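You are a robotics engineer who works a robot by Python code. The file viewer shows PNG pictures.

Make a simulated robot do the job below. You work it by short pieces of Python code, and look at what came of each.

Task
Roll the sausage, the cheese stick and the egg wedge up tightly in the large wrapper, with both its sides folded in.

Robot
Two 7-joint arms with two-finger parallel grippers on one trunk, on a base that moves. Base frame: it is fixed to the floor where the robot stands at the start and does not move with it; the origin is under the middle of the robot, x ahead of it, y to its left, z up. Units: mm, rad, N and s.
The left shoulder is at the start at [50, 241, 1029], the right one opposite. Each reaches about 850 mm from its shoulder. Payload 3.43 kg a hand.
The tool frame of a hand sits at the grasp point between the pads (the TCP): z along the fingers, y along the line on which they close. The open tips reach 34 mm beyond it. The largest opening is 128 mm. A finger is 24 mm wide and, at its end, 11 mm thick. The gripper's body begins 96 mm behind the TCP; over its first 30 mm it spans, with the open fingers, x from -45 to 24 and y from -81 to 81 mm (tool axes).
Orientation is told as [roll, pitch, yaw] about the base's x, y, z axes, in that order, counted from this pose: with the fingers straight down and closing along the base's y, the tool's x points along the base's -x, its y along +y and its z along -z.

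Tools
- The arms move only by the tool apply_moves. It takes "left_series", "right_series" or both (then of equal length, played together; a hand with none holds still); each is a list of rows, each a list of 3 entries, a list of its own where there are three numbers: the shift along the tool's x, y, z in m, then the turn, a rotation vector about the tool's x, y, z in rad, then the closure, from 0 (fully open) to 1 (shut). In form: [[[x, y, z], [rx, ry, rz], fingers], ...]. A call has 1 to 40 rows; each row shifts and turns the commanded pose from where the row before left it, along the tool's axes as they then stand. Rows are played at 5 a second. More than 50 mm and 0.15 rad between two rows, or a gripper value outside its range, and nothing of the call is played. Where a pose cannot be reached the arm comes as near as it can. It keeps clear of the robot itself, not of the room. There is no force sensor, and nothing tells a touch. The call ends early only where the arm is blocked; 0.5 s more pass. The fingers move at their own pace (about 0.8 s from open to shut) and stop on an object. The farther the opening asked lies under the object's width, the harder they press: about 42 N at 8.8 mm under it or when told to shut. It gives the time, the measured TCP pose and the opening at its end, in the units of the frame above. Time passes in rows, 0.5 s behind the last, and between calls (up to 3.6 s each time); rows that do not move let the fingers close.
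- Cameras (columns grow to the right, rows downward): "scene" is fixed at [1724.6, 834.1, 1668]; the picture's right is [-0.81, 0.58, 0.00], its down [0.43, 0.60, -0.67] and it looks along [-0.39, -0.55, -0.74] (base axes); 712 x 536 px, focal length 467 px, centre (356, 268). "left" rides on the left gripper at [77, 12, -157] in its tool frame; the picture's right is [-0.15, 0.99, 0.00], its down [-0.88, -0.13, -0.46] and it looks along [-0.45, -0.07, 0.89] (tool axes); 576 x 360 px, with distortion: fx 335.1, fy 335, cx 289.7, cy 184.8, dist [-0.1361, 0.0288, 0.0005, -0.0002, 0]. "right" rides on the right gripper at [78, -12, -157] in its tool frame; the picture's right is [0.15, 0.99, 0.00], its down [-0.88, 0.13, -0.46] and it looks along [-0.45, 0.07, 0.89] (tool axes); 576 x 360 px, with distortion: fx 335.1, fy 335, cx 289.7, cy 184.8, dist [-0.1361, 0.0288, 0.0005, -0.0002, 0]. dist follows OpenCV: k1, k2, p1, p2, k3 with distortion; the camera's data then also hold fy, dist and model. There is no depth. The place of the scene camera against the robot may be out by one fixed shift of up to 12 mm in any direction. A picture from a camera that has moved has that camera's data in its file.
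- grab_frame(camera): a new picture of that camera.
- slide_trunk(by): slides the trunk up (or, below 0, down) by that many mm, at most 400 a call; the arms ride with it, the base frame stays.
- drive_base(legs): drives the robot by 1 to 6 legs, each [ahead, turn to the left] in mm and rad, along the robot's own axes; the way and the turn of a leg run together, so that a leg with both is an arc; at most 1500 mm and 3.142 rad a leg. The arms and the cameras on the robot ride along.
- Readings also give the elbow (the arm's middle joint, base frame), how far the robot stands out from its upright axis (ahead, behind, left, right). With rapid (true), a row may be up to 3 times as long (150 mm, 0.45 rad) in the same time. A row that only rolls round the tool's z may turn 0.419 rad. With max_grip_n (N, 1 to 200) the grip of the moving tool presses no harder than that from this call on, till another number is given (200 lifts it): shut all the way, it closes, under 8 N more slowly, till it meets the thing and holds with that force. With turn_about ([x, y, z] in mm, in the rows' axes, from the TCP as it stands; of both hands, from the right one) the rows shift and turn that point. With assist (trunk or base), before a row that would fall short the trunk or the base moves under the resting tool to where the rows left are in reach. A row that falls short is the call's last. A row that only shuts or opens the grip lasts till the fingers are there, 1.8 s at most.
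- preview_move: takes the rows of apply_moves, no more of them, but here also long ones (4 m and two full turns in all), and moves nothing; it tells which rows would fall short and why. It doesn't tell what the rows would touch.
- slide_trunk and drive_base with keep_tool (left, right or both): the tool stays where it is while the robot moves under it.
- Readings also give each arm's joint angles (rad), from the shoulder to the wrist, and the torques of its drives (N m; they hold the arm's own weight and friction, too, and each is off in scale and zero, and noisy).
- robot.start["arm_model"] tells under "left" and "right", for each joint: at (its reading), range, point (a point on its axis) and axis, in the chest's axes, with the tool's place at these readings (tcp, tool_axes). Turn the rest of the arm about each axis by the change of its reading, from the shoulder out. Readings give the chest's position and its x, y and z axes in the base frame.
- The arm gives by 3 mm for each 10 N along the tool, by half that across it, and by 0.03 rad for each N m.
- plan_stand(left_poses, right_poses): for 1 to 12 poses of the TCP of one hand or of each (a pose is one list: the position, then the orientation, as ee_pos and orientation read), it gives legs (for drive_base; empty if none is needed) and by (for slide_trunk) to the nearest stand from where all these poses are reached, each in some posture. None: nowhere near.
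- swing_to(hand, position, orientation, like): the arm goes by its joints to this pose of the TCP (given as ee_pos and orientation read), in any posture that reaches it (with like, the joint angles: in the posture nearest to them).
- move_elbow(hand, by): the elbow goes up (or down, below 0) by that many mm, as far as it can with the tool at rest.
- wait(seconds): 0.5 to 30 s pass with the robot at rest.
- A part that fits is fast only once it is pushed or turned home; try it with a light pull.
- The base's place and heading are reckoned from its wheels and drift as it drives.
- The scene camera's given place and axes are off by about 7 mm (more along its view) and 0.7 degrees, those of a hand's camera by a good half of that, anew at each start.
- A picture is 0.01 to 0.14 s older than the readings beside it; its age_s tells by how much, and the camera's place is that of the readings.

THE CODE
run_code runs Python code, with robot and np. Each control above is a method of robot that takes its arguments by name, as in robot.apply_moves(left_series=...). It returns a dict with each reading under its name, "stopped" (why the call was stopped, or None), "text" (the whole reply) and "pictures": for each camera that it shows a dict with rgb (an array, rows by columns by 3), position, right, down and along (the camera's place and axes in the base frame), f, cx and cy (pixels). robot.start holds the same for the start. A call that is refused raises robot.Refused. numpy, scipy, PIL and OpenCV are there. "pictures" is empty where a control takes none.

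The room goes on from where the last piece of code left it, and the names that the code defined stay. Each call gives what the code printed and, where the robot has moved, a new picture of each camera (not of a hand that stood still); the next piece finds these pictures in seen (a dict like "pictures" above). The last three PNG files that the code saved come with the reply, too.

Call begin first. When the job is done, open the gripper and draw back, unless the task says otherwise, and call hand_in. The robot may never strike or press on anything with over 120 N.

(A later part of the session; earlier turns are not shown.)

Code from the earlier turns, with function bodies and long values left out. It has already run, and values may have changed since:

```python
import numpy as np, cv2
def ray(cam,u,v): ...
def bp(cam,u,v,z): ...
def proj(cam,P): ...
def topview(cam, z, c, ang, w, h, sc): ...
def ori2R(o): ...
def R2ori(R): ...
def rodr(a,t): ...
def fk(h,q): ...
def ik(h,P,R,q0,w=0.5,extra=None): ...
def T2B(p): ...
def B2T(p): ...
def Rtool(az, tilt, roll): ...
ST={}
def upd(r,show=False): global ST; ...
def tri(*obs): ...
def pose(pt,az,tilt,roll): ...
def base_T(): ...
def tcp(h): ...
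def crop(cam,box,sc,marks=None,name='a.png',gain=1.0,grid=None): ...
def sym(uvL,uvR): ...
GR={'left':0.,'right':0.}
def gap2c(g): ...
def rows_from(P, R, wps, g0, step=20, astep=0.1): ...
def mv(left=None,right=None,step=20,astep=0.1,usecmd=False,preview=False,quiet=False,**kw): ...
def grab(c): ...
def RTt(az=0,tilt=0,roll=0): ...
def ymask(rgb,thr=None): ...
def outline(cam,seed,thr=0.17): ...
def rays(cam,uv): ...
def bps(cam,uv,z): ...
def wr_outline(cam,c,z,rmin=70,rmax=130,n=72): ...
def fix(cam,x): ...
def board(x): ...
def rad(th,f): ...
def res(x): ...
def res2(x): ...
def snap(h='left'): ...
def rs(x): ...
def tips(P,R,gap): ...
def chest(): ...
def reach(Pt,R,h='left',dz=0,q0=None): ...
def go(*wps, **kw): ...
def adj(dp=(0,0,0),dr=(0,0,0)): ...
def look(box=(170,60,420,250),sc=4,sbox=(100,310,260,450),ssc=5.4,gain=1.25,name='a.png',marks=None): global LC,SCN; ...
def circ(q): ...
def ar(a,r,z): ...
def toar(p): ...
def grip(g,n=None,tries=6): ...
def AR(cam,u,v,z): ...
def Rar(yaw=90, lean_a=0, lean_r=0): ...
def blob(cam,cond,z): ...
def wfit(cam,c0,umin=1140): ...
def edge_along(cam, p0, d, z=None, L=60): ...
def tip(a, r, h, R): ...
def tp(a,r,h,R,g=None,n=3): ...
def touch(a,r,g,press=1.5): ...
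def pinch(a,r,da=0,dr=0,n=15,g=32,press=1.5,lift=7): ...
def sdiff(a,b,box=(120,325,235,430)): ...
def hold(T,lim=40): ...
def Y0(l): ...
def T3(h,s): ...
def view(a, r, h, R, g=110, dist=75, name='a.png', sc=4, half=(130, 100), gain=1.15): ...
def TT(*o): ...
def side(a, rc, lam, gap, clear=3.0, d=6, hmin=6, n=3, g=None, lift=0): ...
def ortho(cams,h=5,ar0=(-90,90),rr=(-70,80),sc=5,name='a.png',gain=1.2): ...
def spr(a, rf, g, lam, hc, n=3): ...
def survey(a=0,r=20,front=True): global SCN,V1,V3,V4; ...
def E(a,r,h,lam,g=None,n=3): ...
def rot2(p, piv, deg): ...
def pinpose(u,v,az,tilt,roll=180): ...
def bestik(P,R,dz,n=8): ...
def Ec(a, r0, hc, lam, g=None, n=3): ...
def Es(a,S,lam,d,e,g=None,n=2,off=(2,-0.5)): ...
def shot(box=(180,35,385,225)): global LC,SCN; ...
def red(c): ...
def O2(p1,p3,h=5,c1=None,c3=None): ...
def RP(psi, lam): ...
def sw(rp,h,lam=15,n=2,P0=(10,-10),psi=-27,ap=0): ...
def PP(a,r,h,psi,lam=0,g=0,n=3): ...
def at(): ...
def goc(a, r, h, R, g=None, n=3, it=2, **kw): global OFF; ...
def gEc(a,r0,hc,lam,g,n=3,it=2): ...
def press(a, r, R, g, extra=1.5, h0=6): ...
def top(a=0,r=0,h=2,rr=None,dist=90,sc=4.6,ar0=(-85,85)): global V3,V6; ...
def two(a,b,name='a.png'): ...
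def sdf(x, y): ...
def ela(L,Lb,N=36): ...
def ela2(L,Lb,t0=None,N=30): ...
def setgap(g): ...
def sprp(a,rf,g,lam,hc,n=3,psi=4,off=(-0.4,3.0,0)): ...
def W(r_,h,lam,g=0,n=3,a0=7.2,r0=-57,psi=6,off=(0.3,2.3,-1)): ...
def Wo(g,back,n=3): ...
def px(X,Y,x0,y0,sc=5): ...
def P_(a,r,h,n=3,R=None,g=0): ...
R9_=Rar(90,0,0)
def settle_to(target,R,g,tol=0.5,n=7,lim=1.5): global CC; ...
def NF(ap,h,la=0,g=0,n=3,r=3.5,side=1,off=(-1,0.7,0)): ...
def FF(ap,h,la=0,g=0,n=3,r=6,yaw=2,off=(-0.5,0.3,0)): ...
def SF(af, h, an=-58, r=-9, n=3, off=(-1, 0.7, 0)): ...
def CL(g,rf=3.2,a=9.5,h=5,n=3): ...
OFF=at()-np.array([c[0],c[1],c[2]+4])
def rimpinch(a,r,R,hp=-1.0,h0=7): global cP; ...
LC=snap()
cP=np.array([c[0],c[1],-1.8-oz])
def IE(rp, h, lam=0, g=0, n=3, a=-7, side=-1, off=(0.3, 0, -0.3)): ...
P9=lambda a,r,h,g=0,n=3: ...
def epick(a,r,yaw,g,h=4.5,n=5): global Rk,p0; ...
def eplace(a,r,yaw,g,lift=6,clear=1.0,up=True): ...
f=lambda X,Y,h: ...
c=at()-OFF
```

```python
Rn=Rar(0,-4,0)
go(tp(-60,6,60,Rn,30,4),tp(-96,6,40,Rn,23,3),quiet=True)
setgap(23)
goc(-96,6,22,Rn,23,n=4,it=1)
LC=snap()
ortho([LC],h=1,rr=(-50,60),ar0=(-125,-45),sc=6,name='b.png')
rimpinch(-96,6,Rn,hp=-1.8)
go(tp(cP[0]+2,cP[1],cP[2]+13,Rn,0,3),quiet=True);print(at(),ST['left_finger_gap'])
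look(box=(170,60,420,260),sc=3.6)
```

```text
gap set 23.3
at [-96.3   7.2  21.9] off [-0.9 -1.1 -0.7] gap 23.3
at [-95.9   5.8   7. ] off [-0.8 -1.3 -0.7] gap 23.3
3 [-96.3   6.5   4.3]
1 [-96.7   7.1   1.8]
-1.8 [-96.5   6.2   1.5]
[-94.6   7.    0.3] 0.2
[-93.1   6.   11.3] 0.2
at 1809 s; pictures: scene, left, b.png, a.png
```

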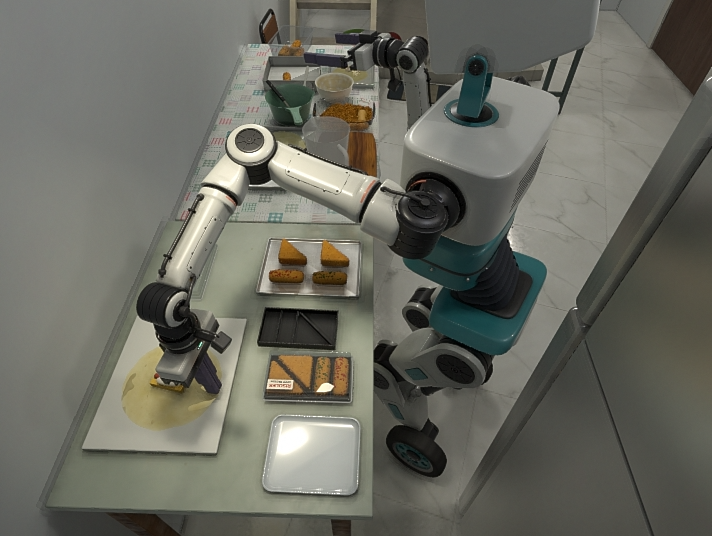

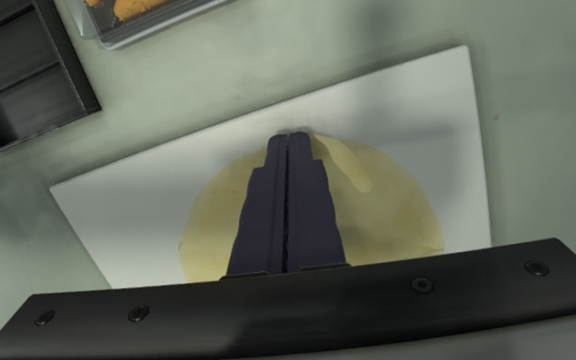

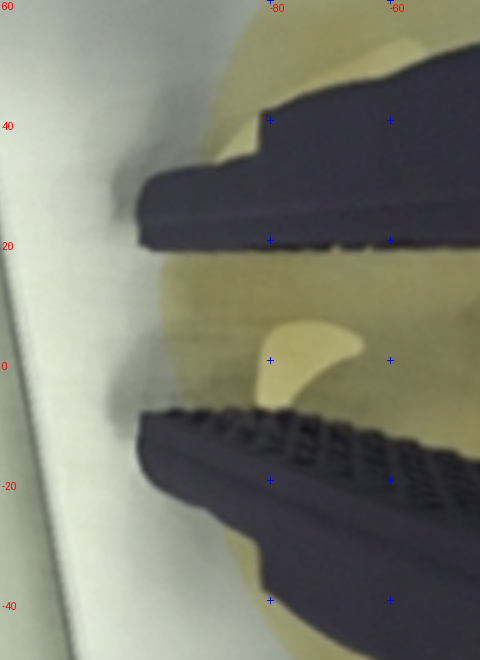

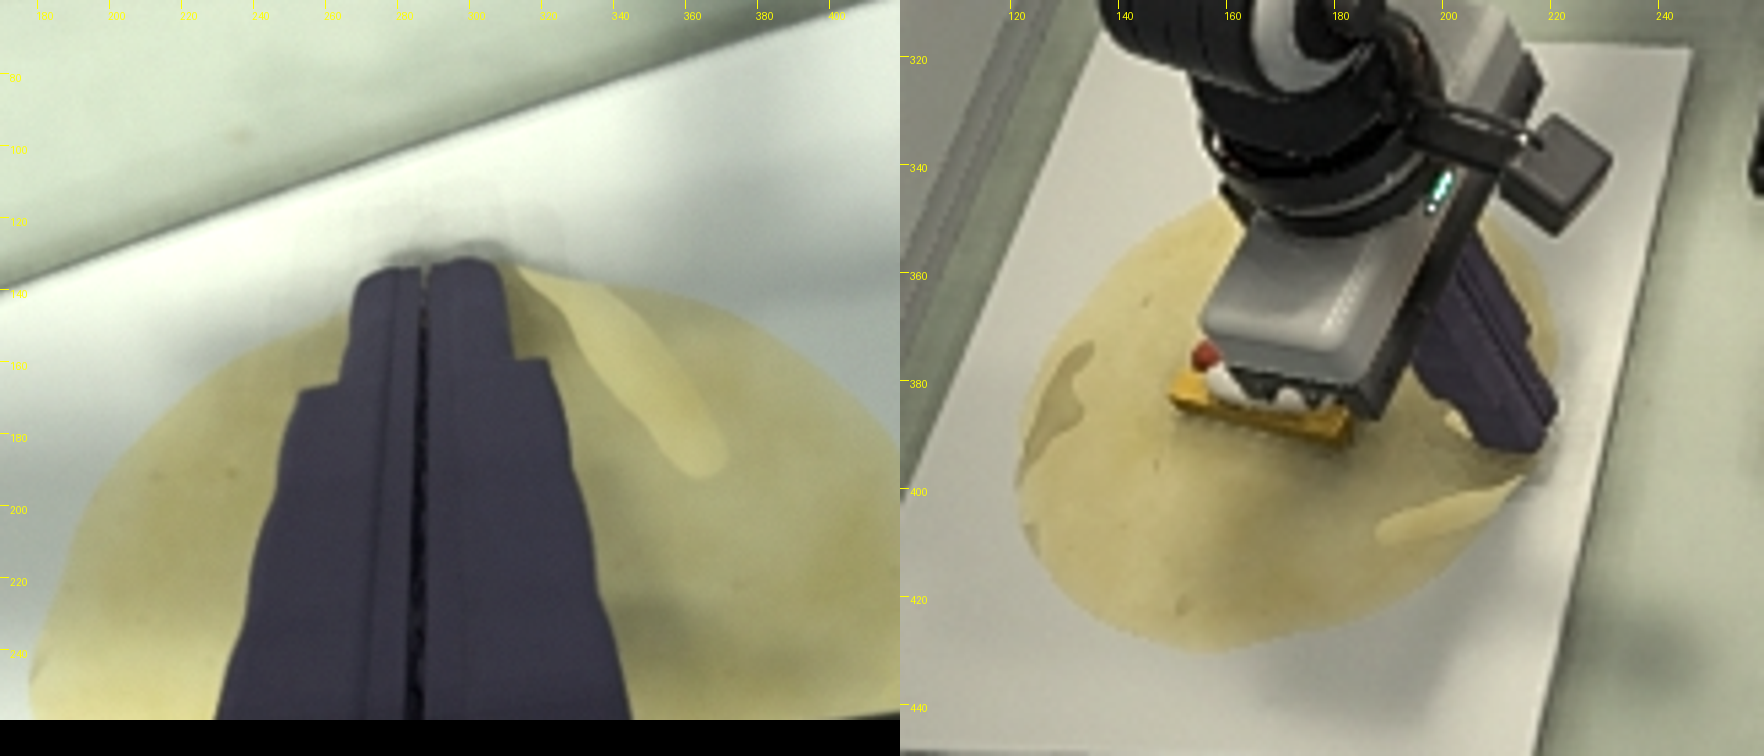

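```python
go(tp(-92,6,30,Rn,0,3),quiet=True)
look(box=(170,60,420,260),sc=3.6,name='b.png')
setgap(70)
go(tp(-70,6,45,Rn,70,3),quiet=True)
LC=snap()
ortho([LC],h=1,rr=(-60,70),ar0=(-125,-25),sc=6)
```

```text
gap set 70.0
at 1812 s; pictures: scene, left, b.png, a.png
```

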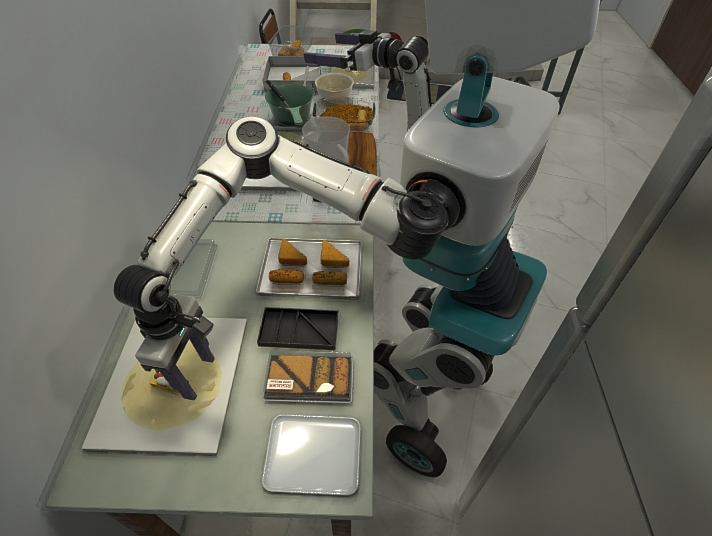

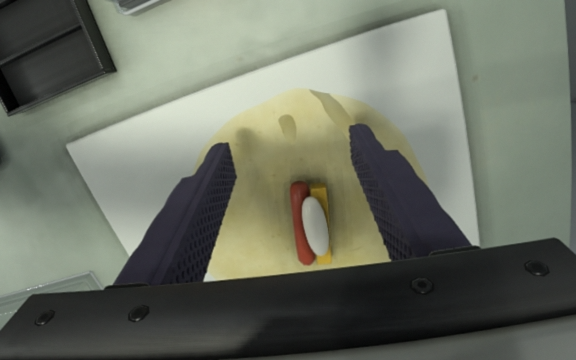

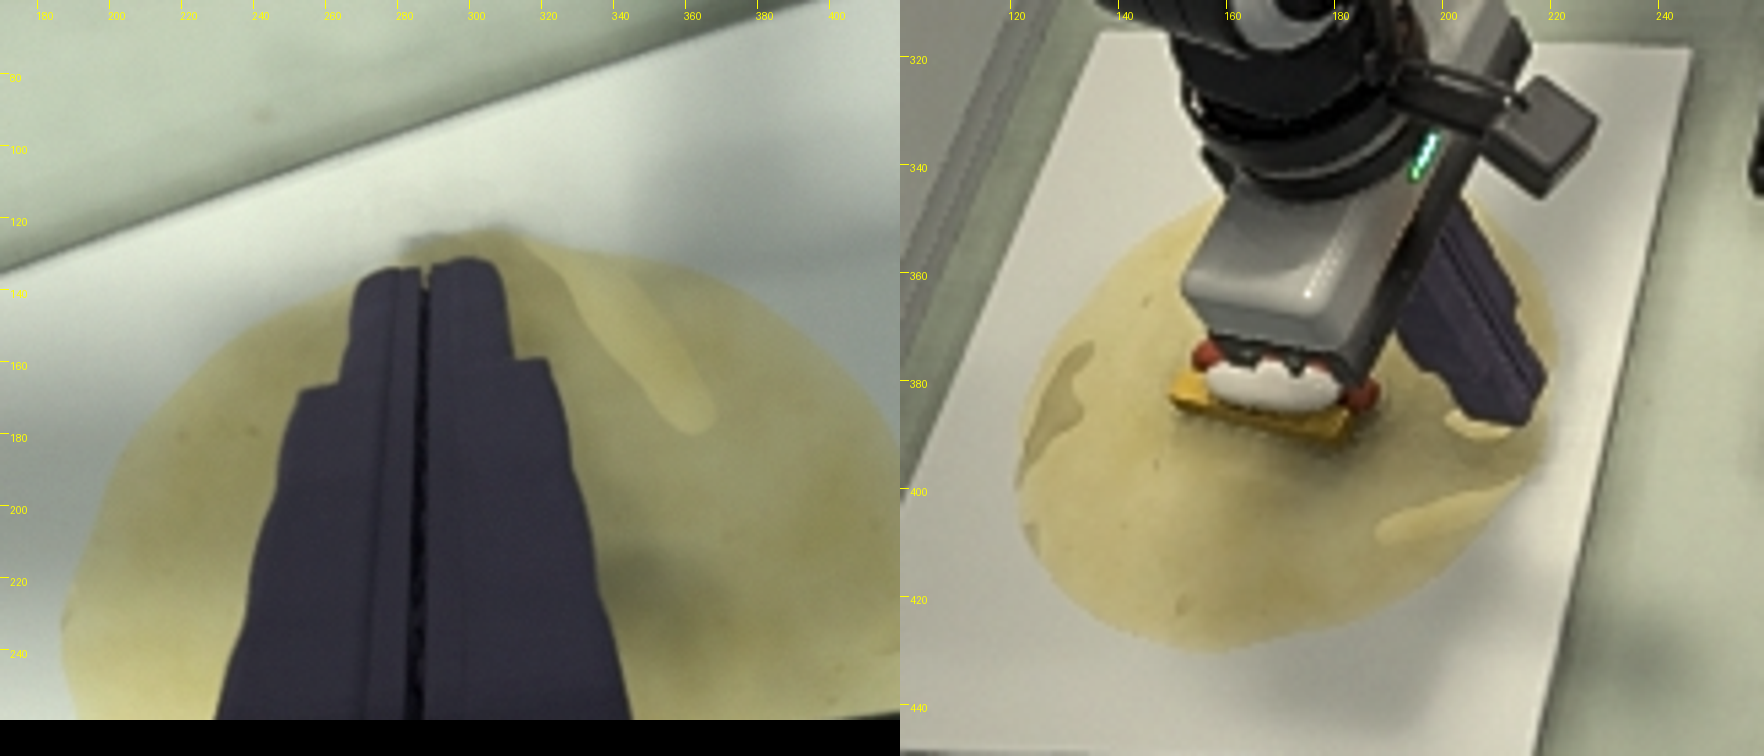

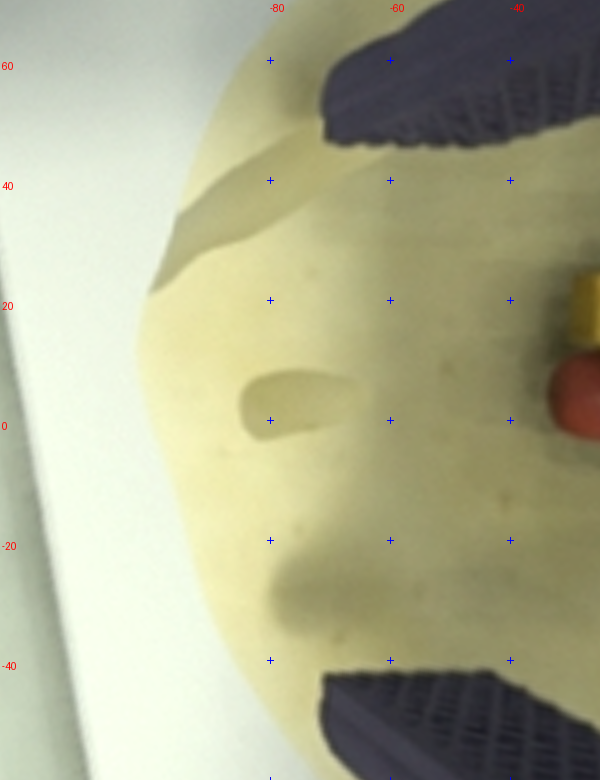

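```python
Rn=Y0(0)
go(tp(-100,4,30,Rn,23,4),quiet=True);setgap(23)
rimpinch(-100.5,3.5,Rn,hp=-1.5)
go(tp(cP[0]+2,cP[1],cP[2]+13,Rn,0,3),quiet=True);print(at(),ST['left_finger_gap'])
look(box=(170,60,420,260),sc=3.6)
```

```text
gap set 22.5
at [-100.     3.2    6. ] off [ 1.1 -1.4 -0.8] gap 22.5
3 [-100.5    4.2    2.3]
1 [-102.5    2.7    2.1]
-1.5 [-102.3    4.     1.4]
[-99.6   4.1   0.1] 0.1
[-100.     3.4   11.4] 0.1
at 1827 s; pictures: scene, left, a.png
```

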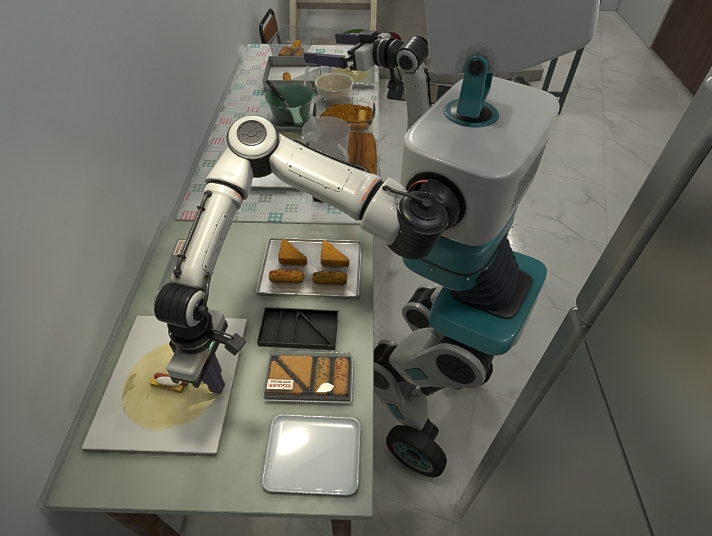

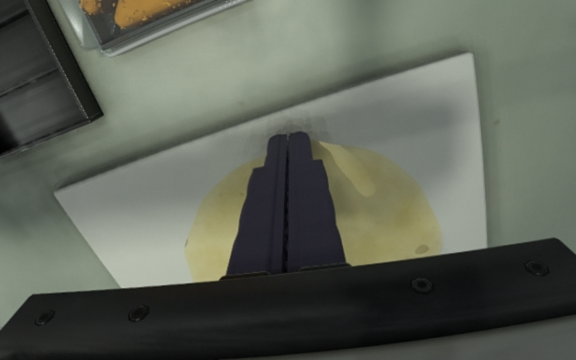

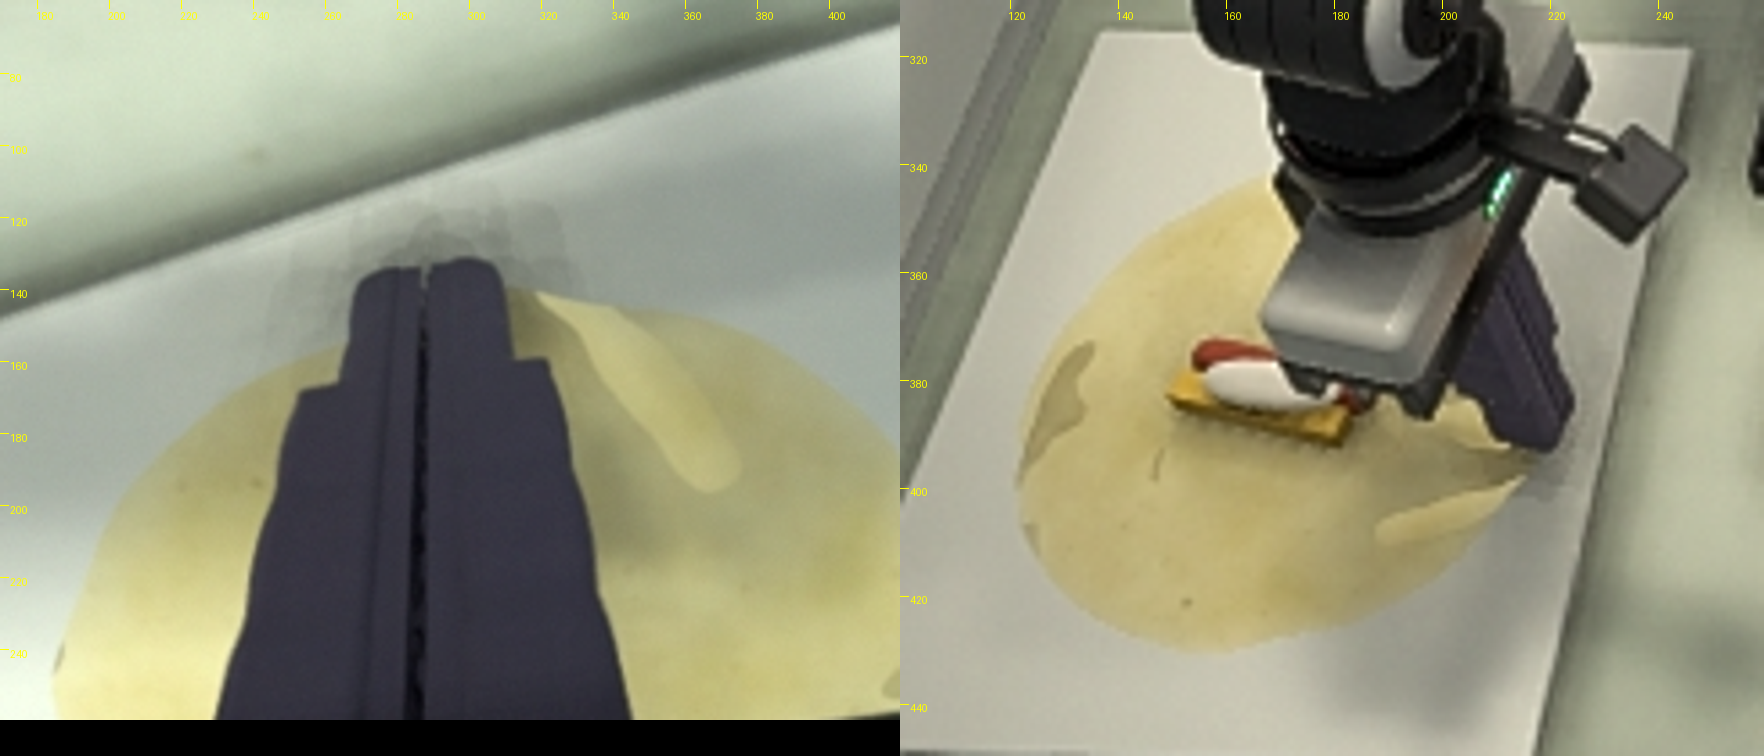

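```python
def trypinch(cands,R,g=23,hp=-0.6,lift=12):
    global cP
    for a,r in cands:
        p=at()
        go(tp(p[0],p[1],max(p[2],10),R,None,2),quiet=True);setgap(g)
        goc(a,r,6,R,g,n=3)
        c=np.array([a,r,6])-OFF;oz=OFF[2]
        for hh in (2.5,hp): go(tp(c[0],c[1],hh-oz,R,g,2),quiet=True)
        pp=at();cP=np.array([c[0],c[1],hp-oz])
        go(tp(*cP,R,g/2,3),tp(*cP,R,0,3),tp(*cP,R,0,3),quiet=True,max_grip_n=15)
        print((a,r),'pressed',pp,'closed',at(),'gap',ST['left_finger_gap'])
        if ST['left_finger_gap']>0.8: return True
    return False
ok=trypinch([(-97,2),(-97,9),(-94,4),(-94,-2)],Rn)
go(tp(cP[0]+2,cP[1],cP[2]+13,Rn,0,3),quiet=True);print(ok,at(),ST['left_finger_gap'])
look(box=(170,60,420,260),sc=3.6)
```

```text
gap set 23.1
at [-97.4   1.9   5.7] off [ 0.9 -1.1  0.8] gap 23.1
(-97, 2) pressed [-97.4   2.5   0.8] closed [-97.1   2.9   0.7] gap 0.8
gap set 22.7
at [-96.4   8.7   5.7] off [ 1.5 -0.9 -0.3] gap 22.7
(-97, 9) pressed [-98.4   7.1  -0.9] closed [-98.4   7.3  -0.9] gap 2.3
True [-96.7   9.2  11.9] 2.3
at 1843 s; pictures: scene, left, a.png
```

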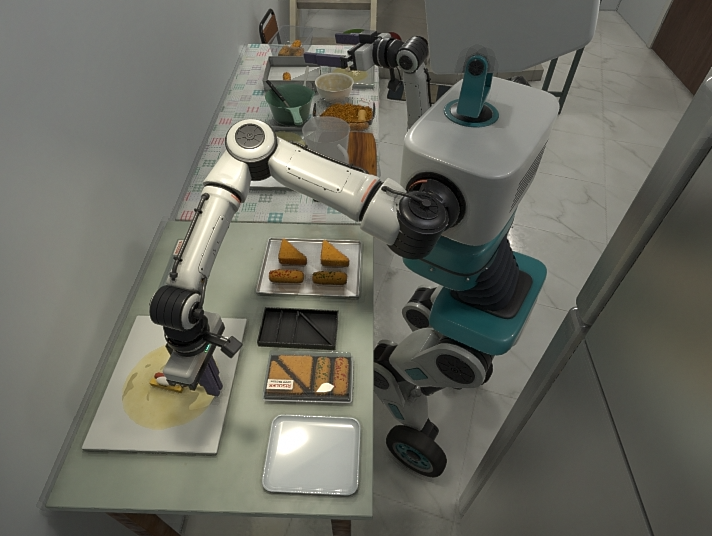

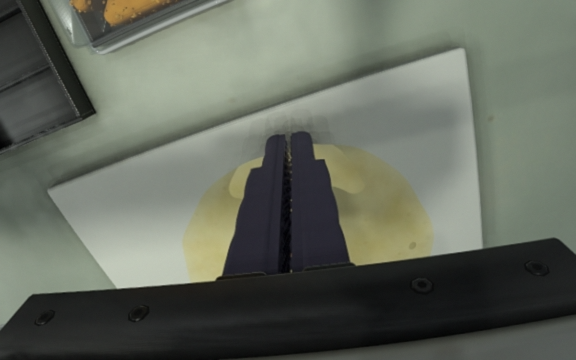

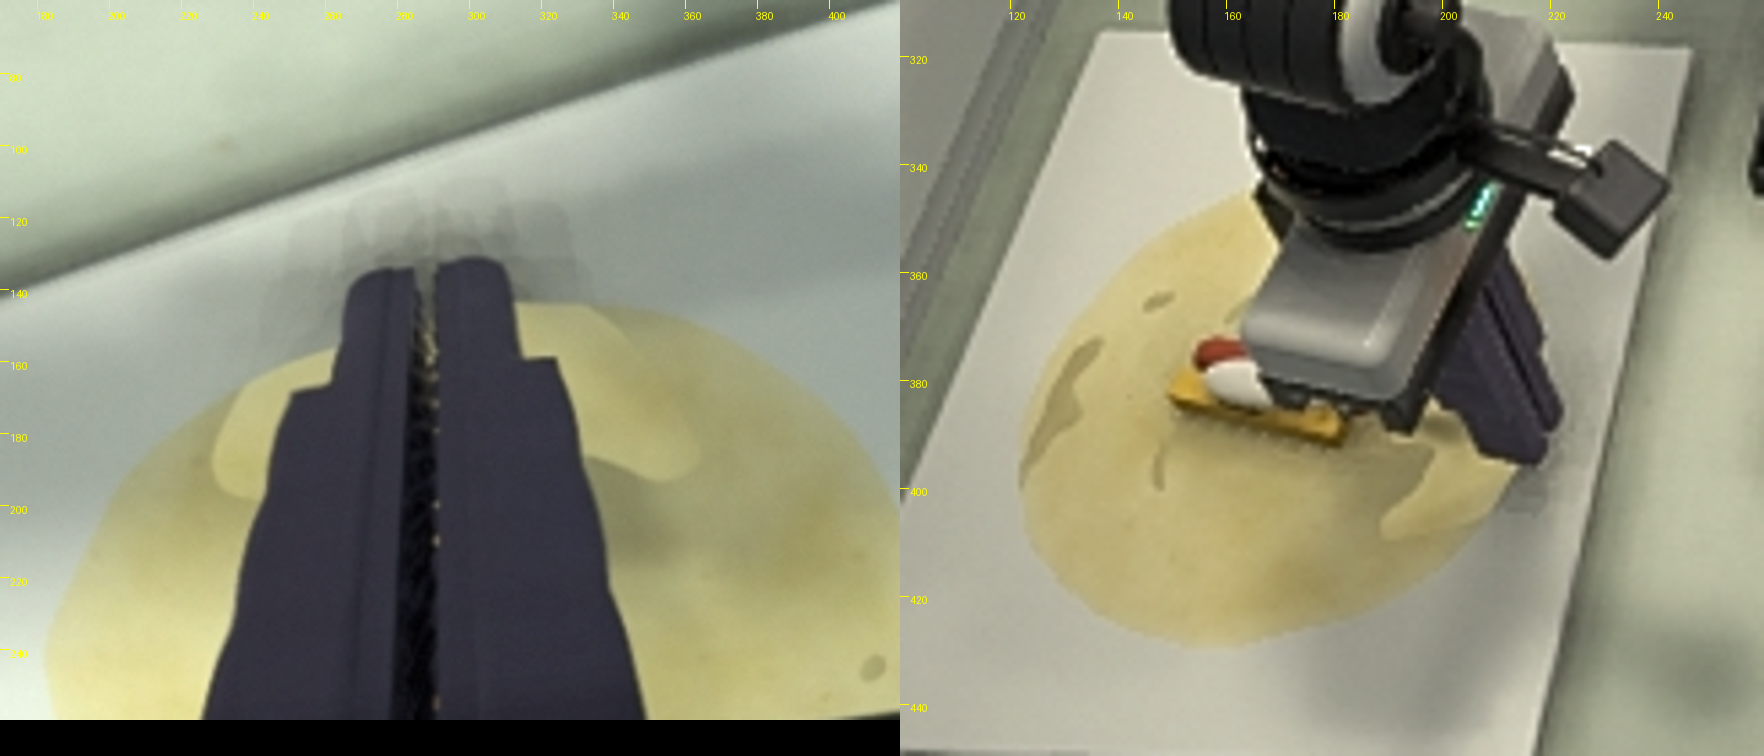

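```python
oN=(0.5,-0.5,-0.3)
go(NF(-84,21,r=8,off=oN),NF(-74,32,r=8,off=oN),NF(-61,41,r=8,off=oN),NF(-46,46,r=8,off=oN),NF(-32,46,-4,r=8,off=oN),quiet=True);print(at(),ST['left_finger_gap'])
look(box=(150,60,450,280),sc=3.3)
```

```text
[-41.6   6.7  45.7] 2.3
at 1847 s; pictures: scene, left, a.png
```

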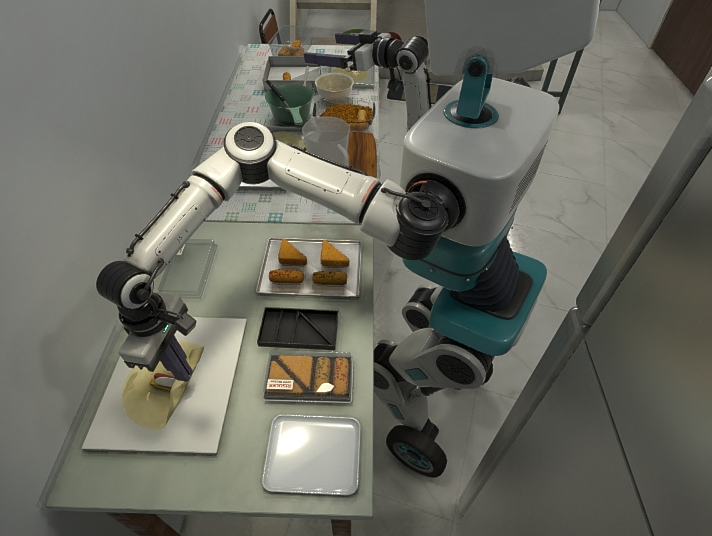

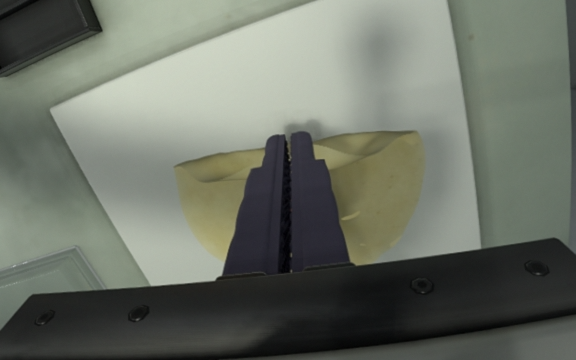

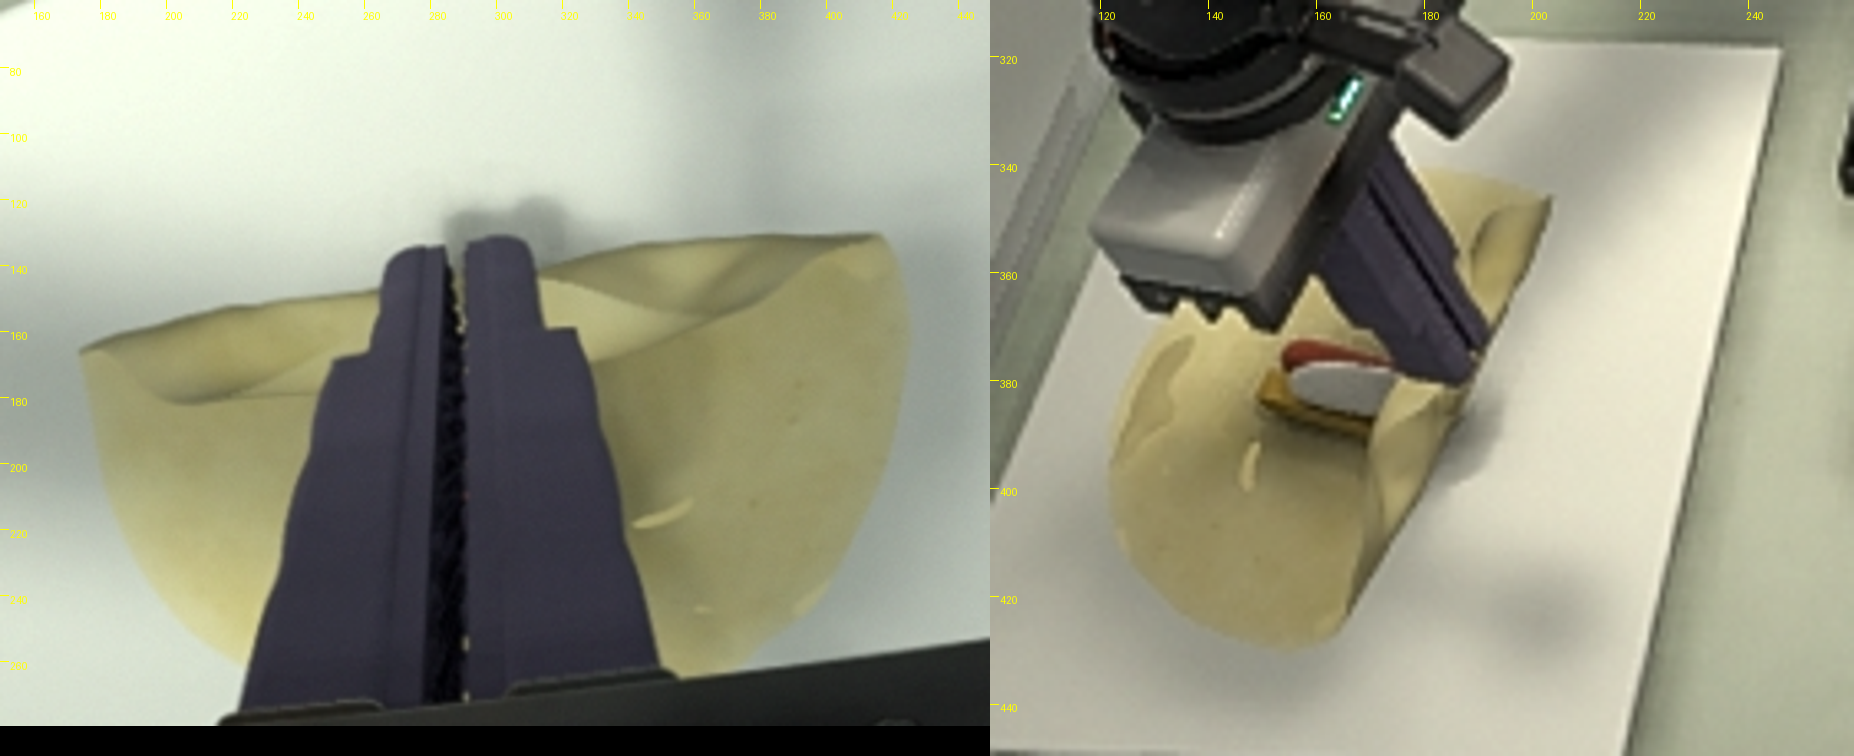

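```python
go(NF(-24,45.5,-10,r=8,off=oN),NF(-17,44,-16,r=8,off=oN),quiet=True);print(at(),ST['left_finger_gap'])
look(box=(150,60,450,280),sc=3.3,name='b.png')
go(NF(-12,42.5,-18,r=8,off=oN),quiet=True);print(at(),ST['left_finger_gap'])
look(box=(150,60,450,280),sc=3.3)
```

```text
[-25.4   8.   47.4] 2.3
[-19.4   8.3  45. ] 2.3
at 1849 s; pictures: scene, left, b.png, a.png
```

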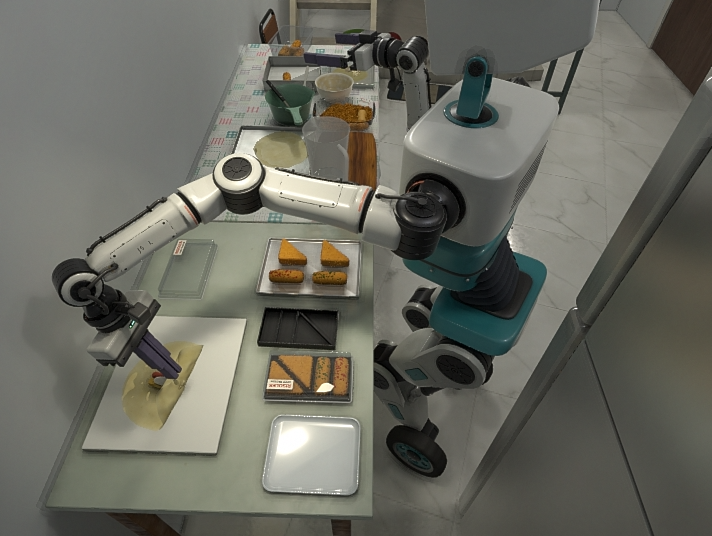

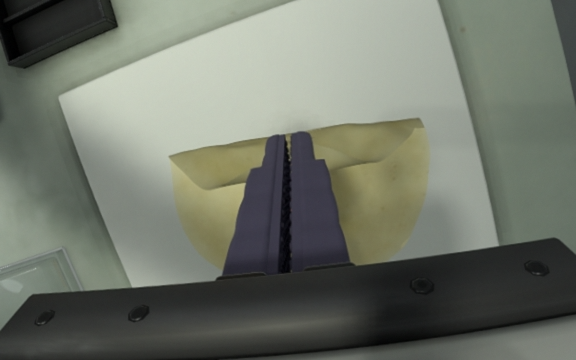

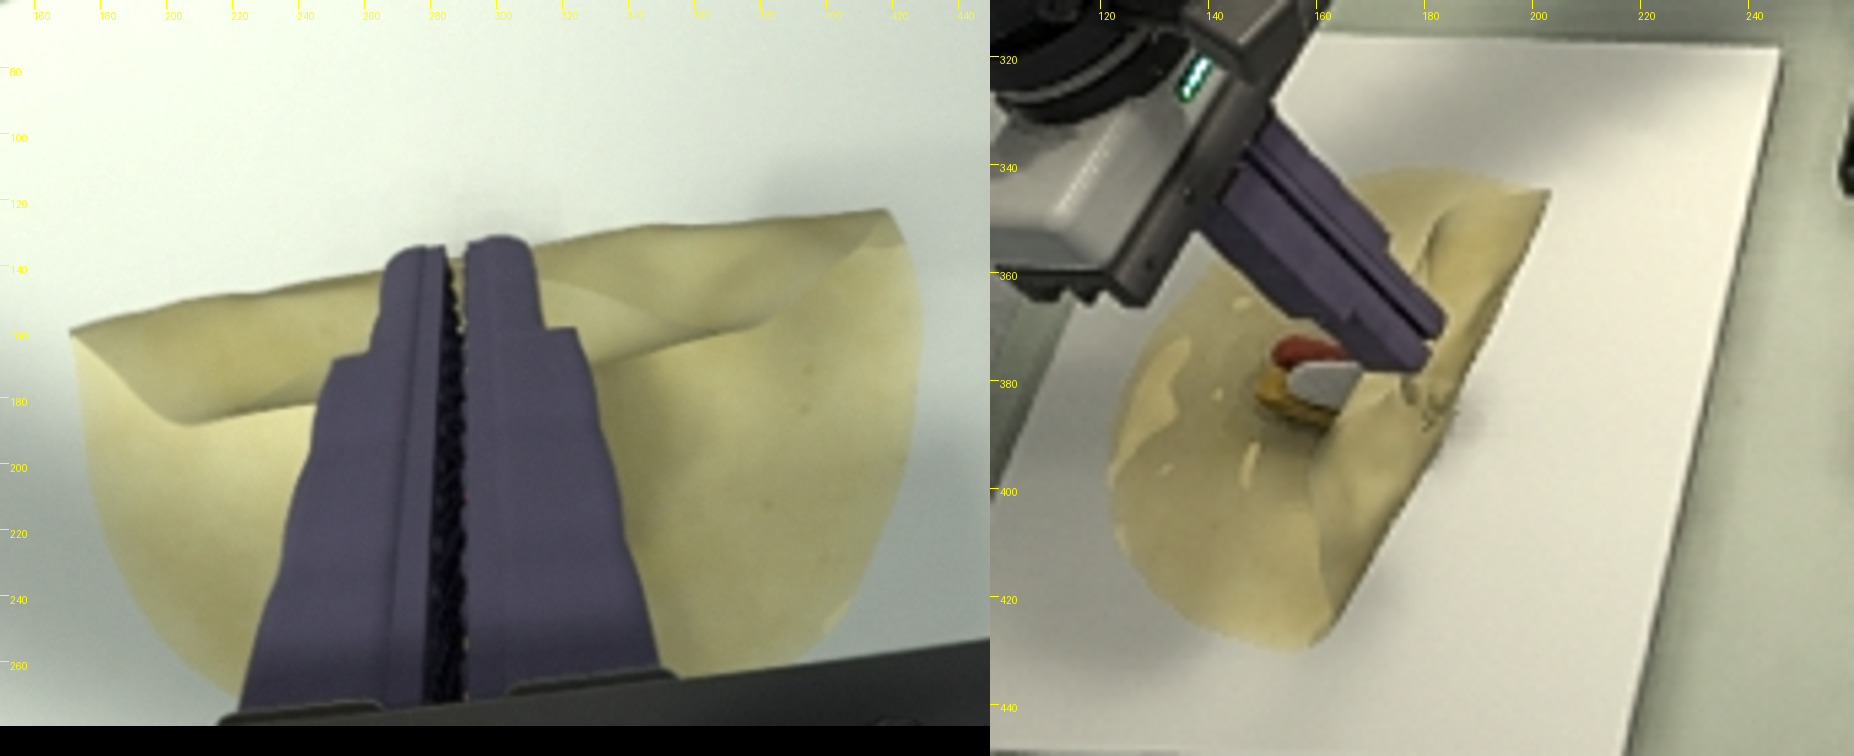

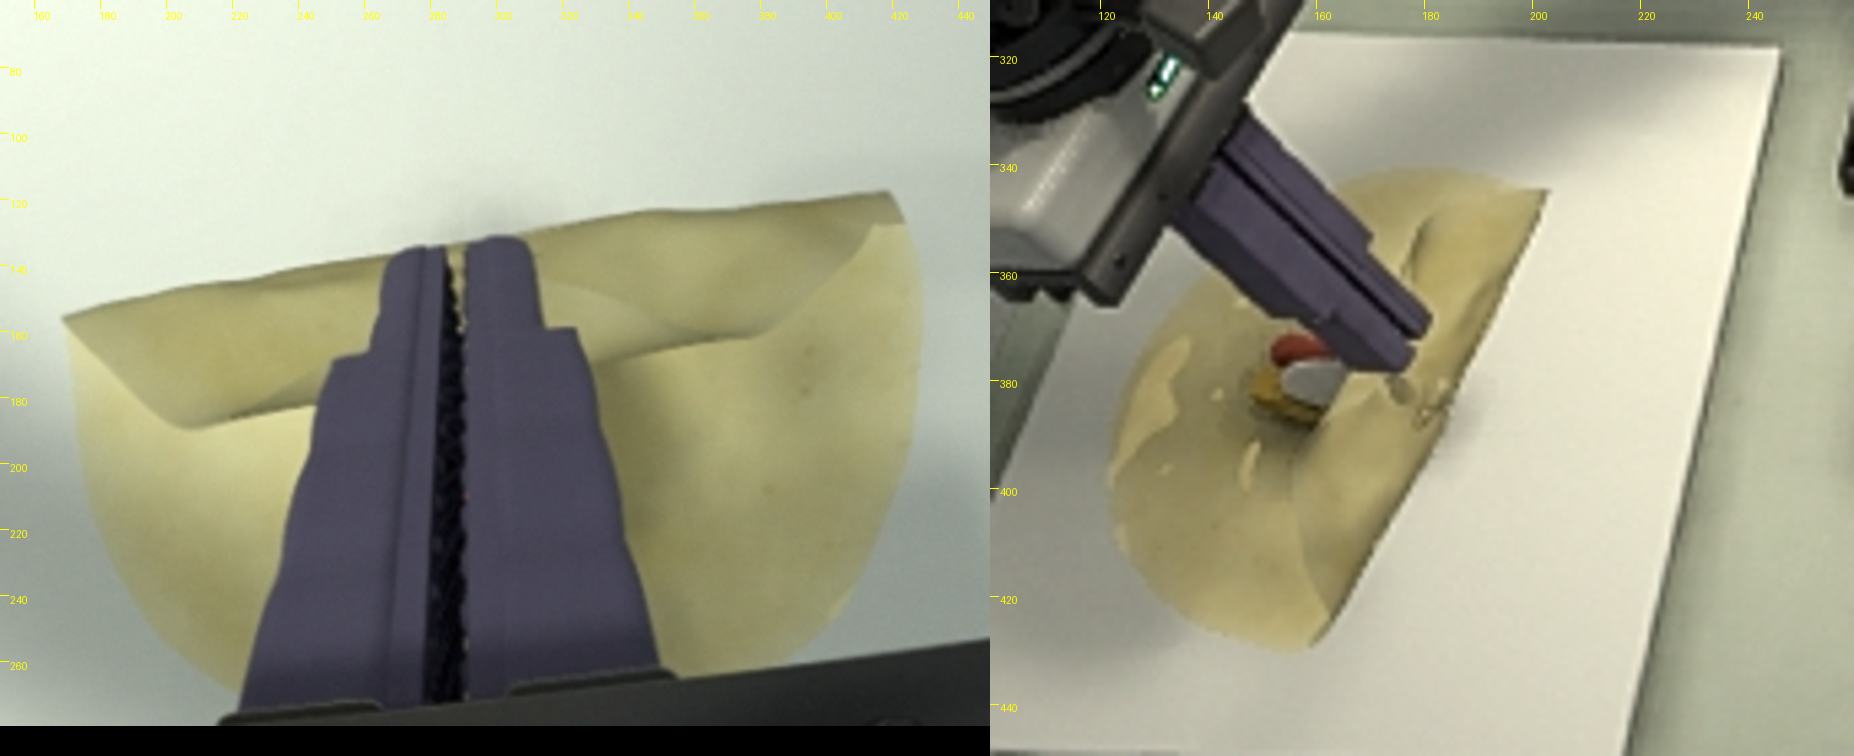

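```python
go(NF(-12,42.5,-18,g=8,r=8,off=oN),NF(-12,42.5,-18,g=18,r=8,off=oN),NF(-12,43.5,-18,g=18,n=2,r=8,off=oN),quiet=True,max_grip_n=200);print(at(),ST['left_finger_gap'])
look(box=(150,60,450,280),sc=3.3,name='b.png')
go(NF(-7,60,-12,g=22,r=8),NF(10,85,0,g=80,r=12),quiet=True)
go(tp(0,10,95,Rar(90,0,0),110,4),quiet=True,astep=0.14)
top(5,6,h=10,rr=(-105,110),sc=4.2,ar0=(-85,115),dist=100)
```

```text
[-19.9   7.2  46.3] 18.3
at 1858 s; pictures: scene, left, b.png, a.png
```

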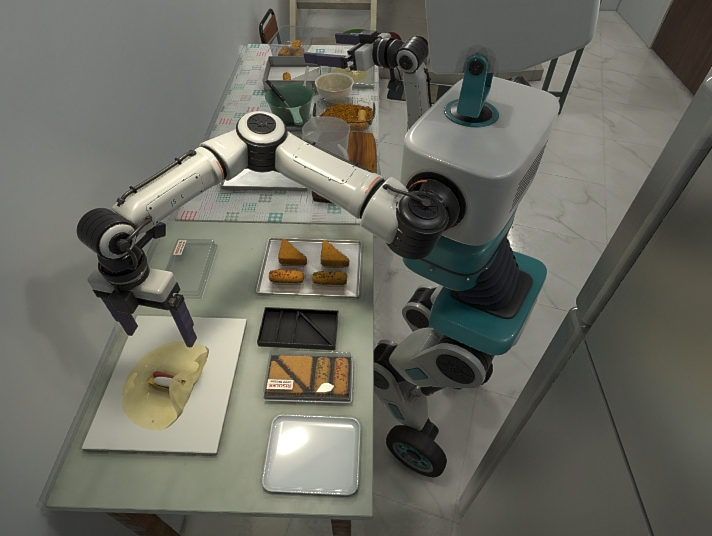

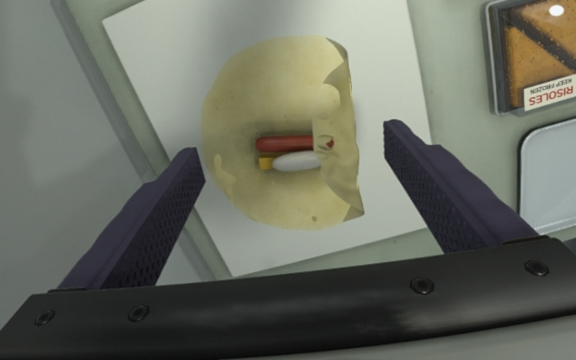

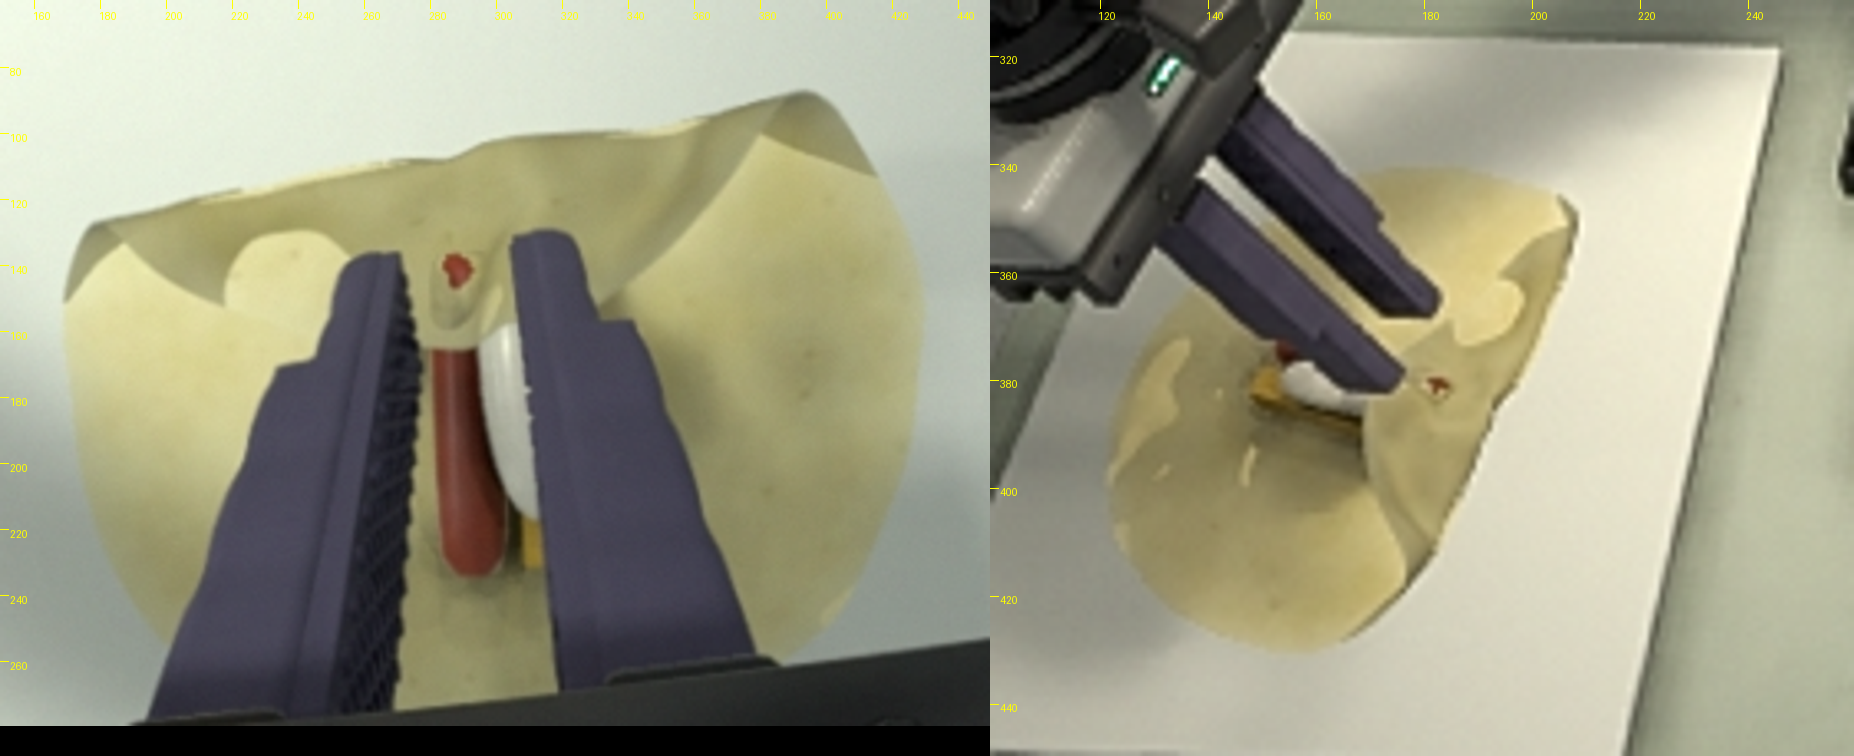

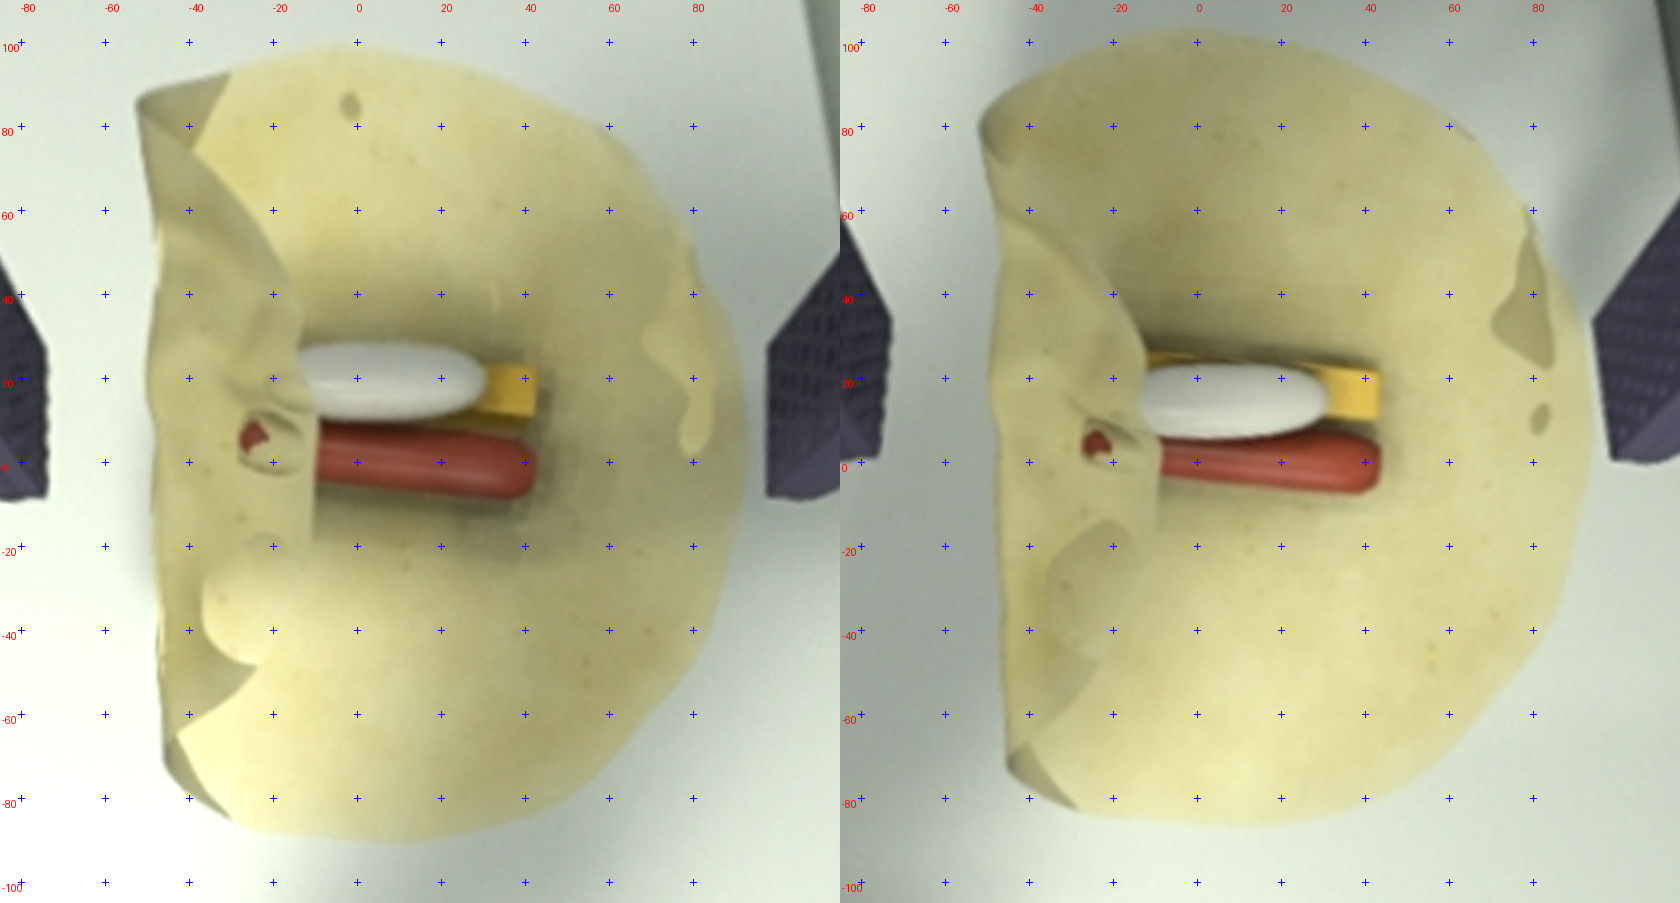

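```python
go(SF(52,50,an=-70,r=8),quiet=True);setgap(122)
goc(-9,8,20,R9_,122,n=3,it=1)
goc(-9,8,4,R9_,122,n=4,it=2);oS=OFF.copy()
SG=lambda af,h=4,r=8,n=3: tp(af-61-oS[0],r-oS[1],h-oS[2],R9_,122,n)
go(SG(44),SG(40),SG(35.5),quiet=True);print(at(),at()[0]+ST['left_finger_gap']/2)
look(box=(140,40,450,260),sc=3.3)
```

```text
gap set 122.1
at [-10.8   6.9  20.6] off [-0.3 -2.   0.3] gap 122.1
at [-8.8  8.   5.1] off [-1.  -2.8  0.8] gap 122.1
[-23.3   9.9   3.4] 37.75
at 1864 s; pictures: scene, left, a.png
```

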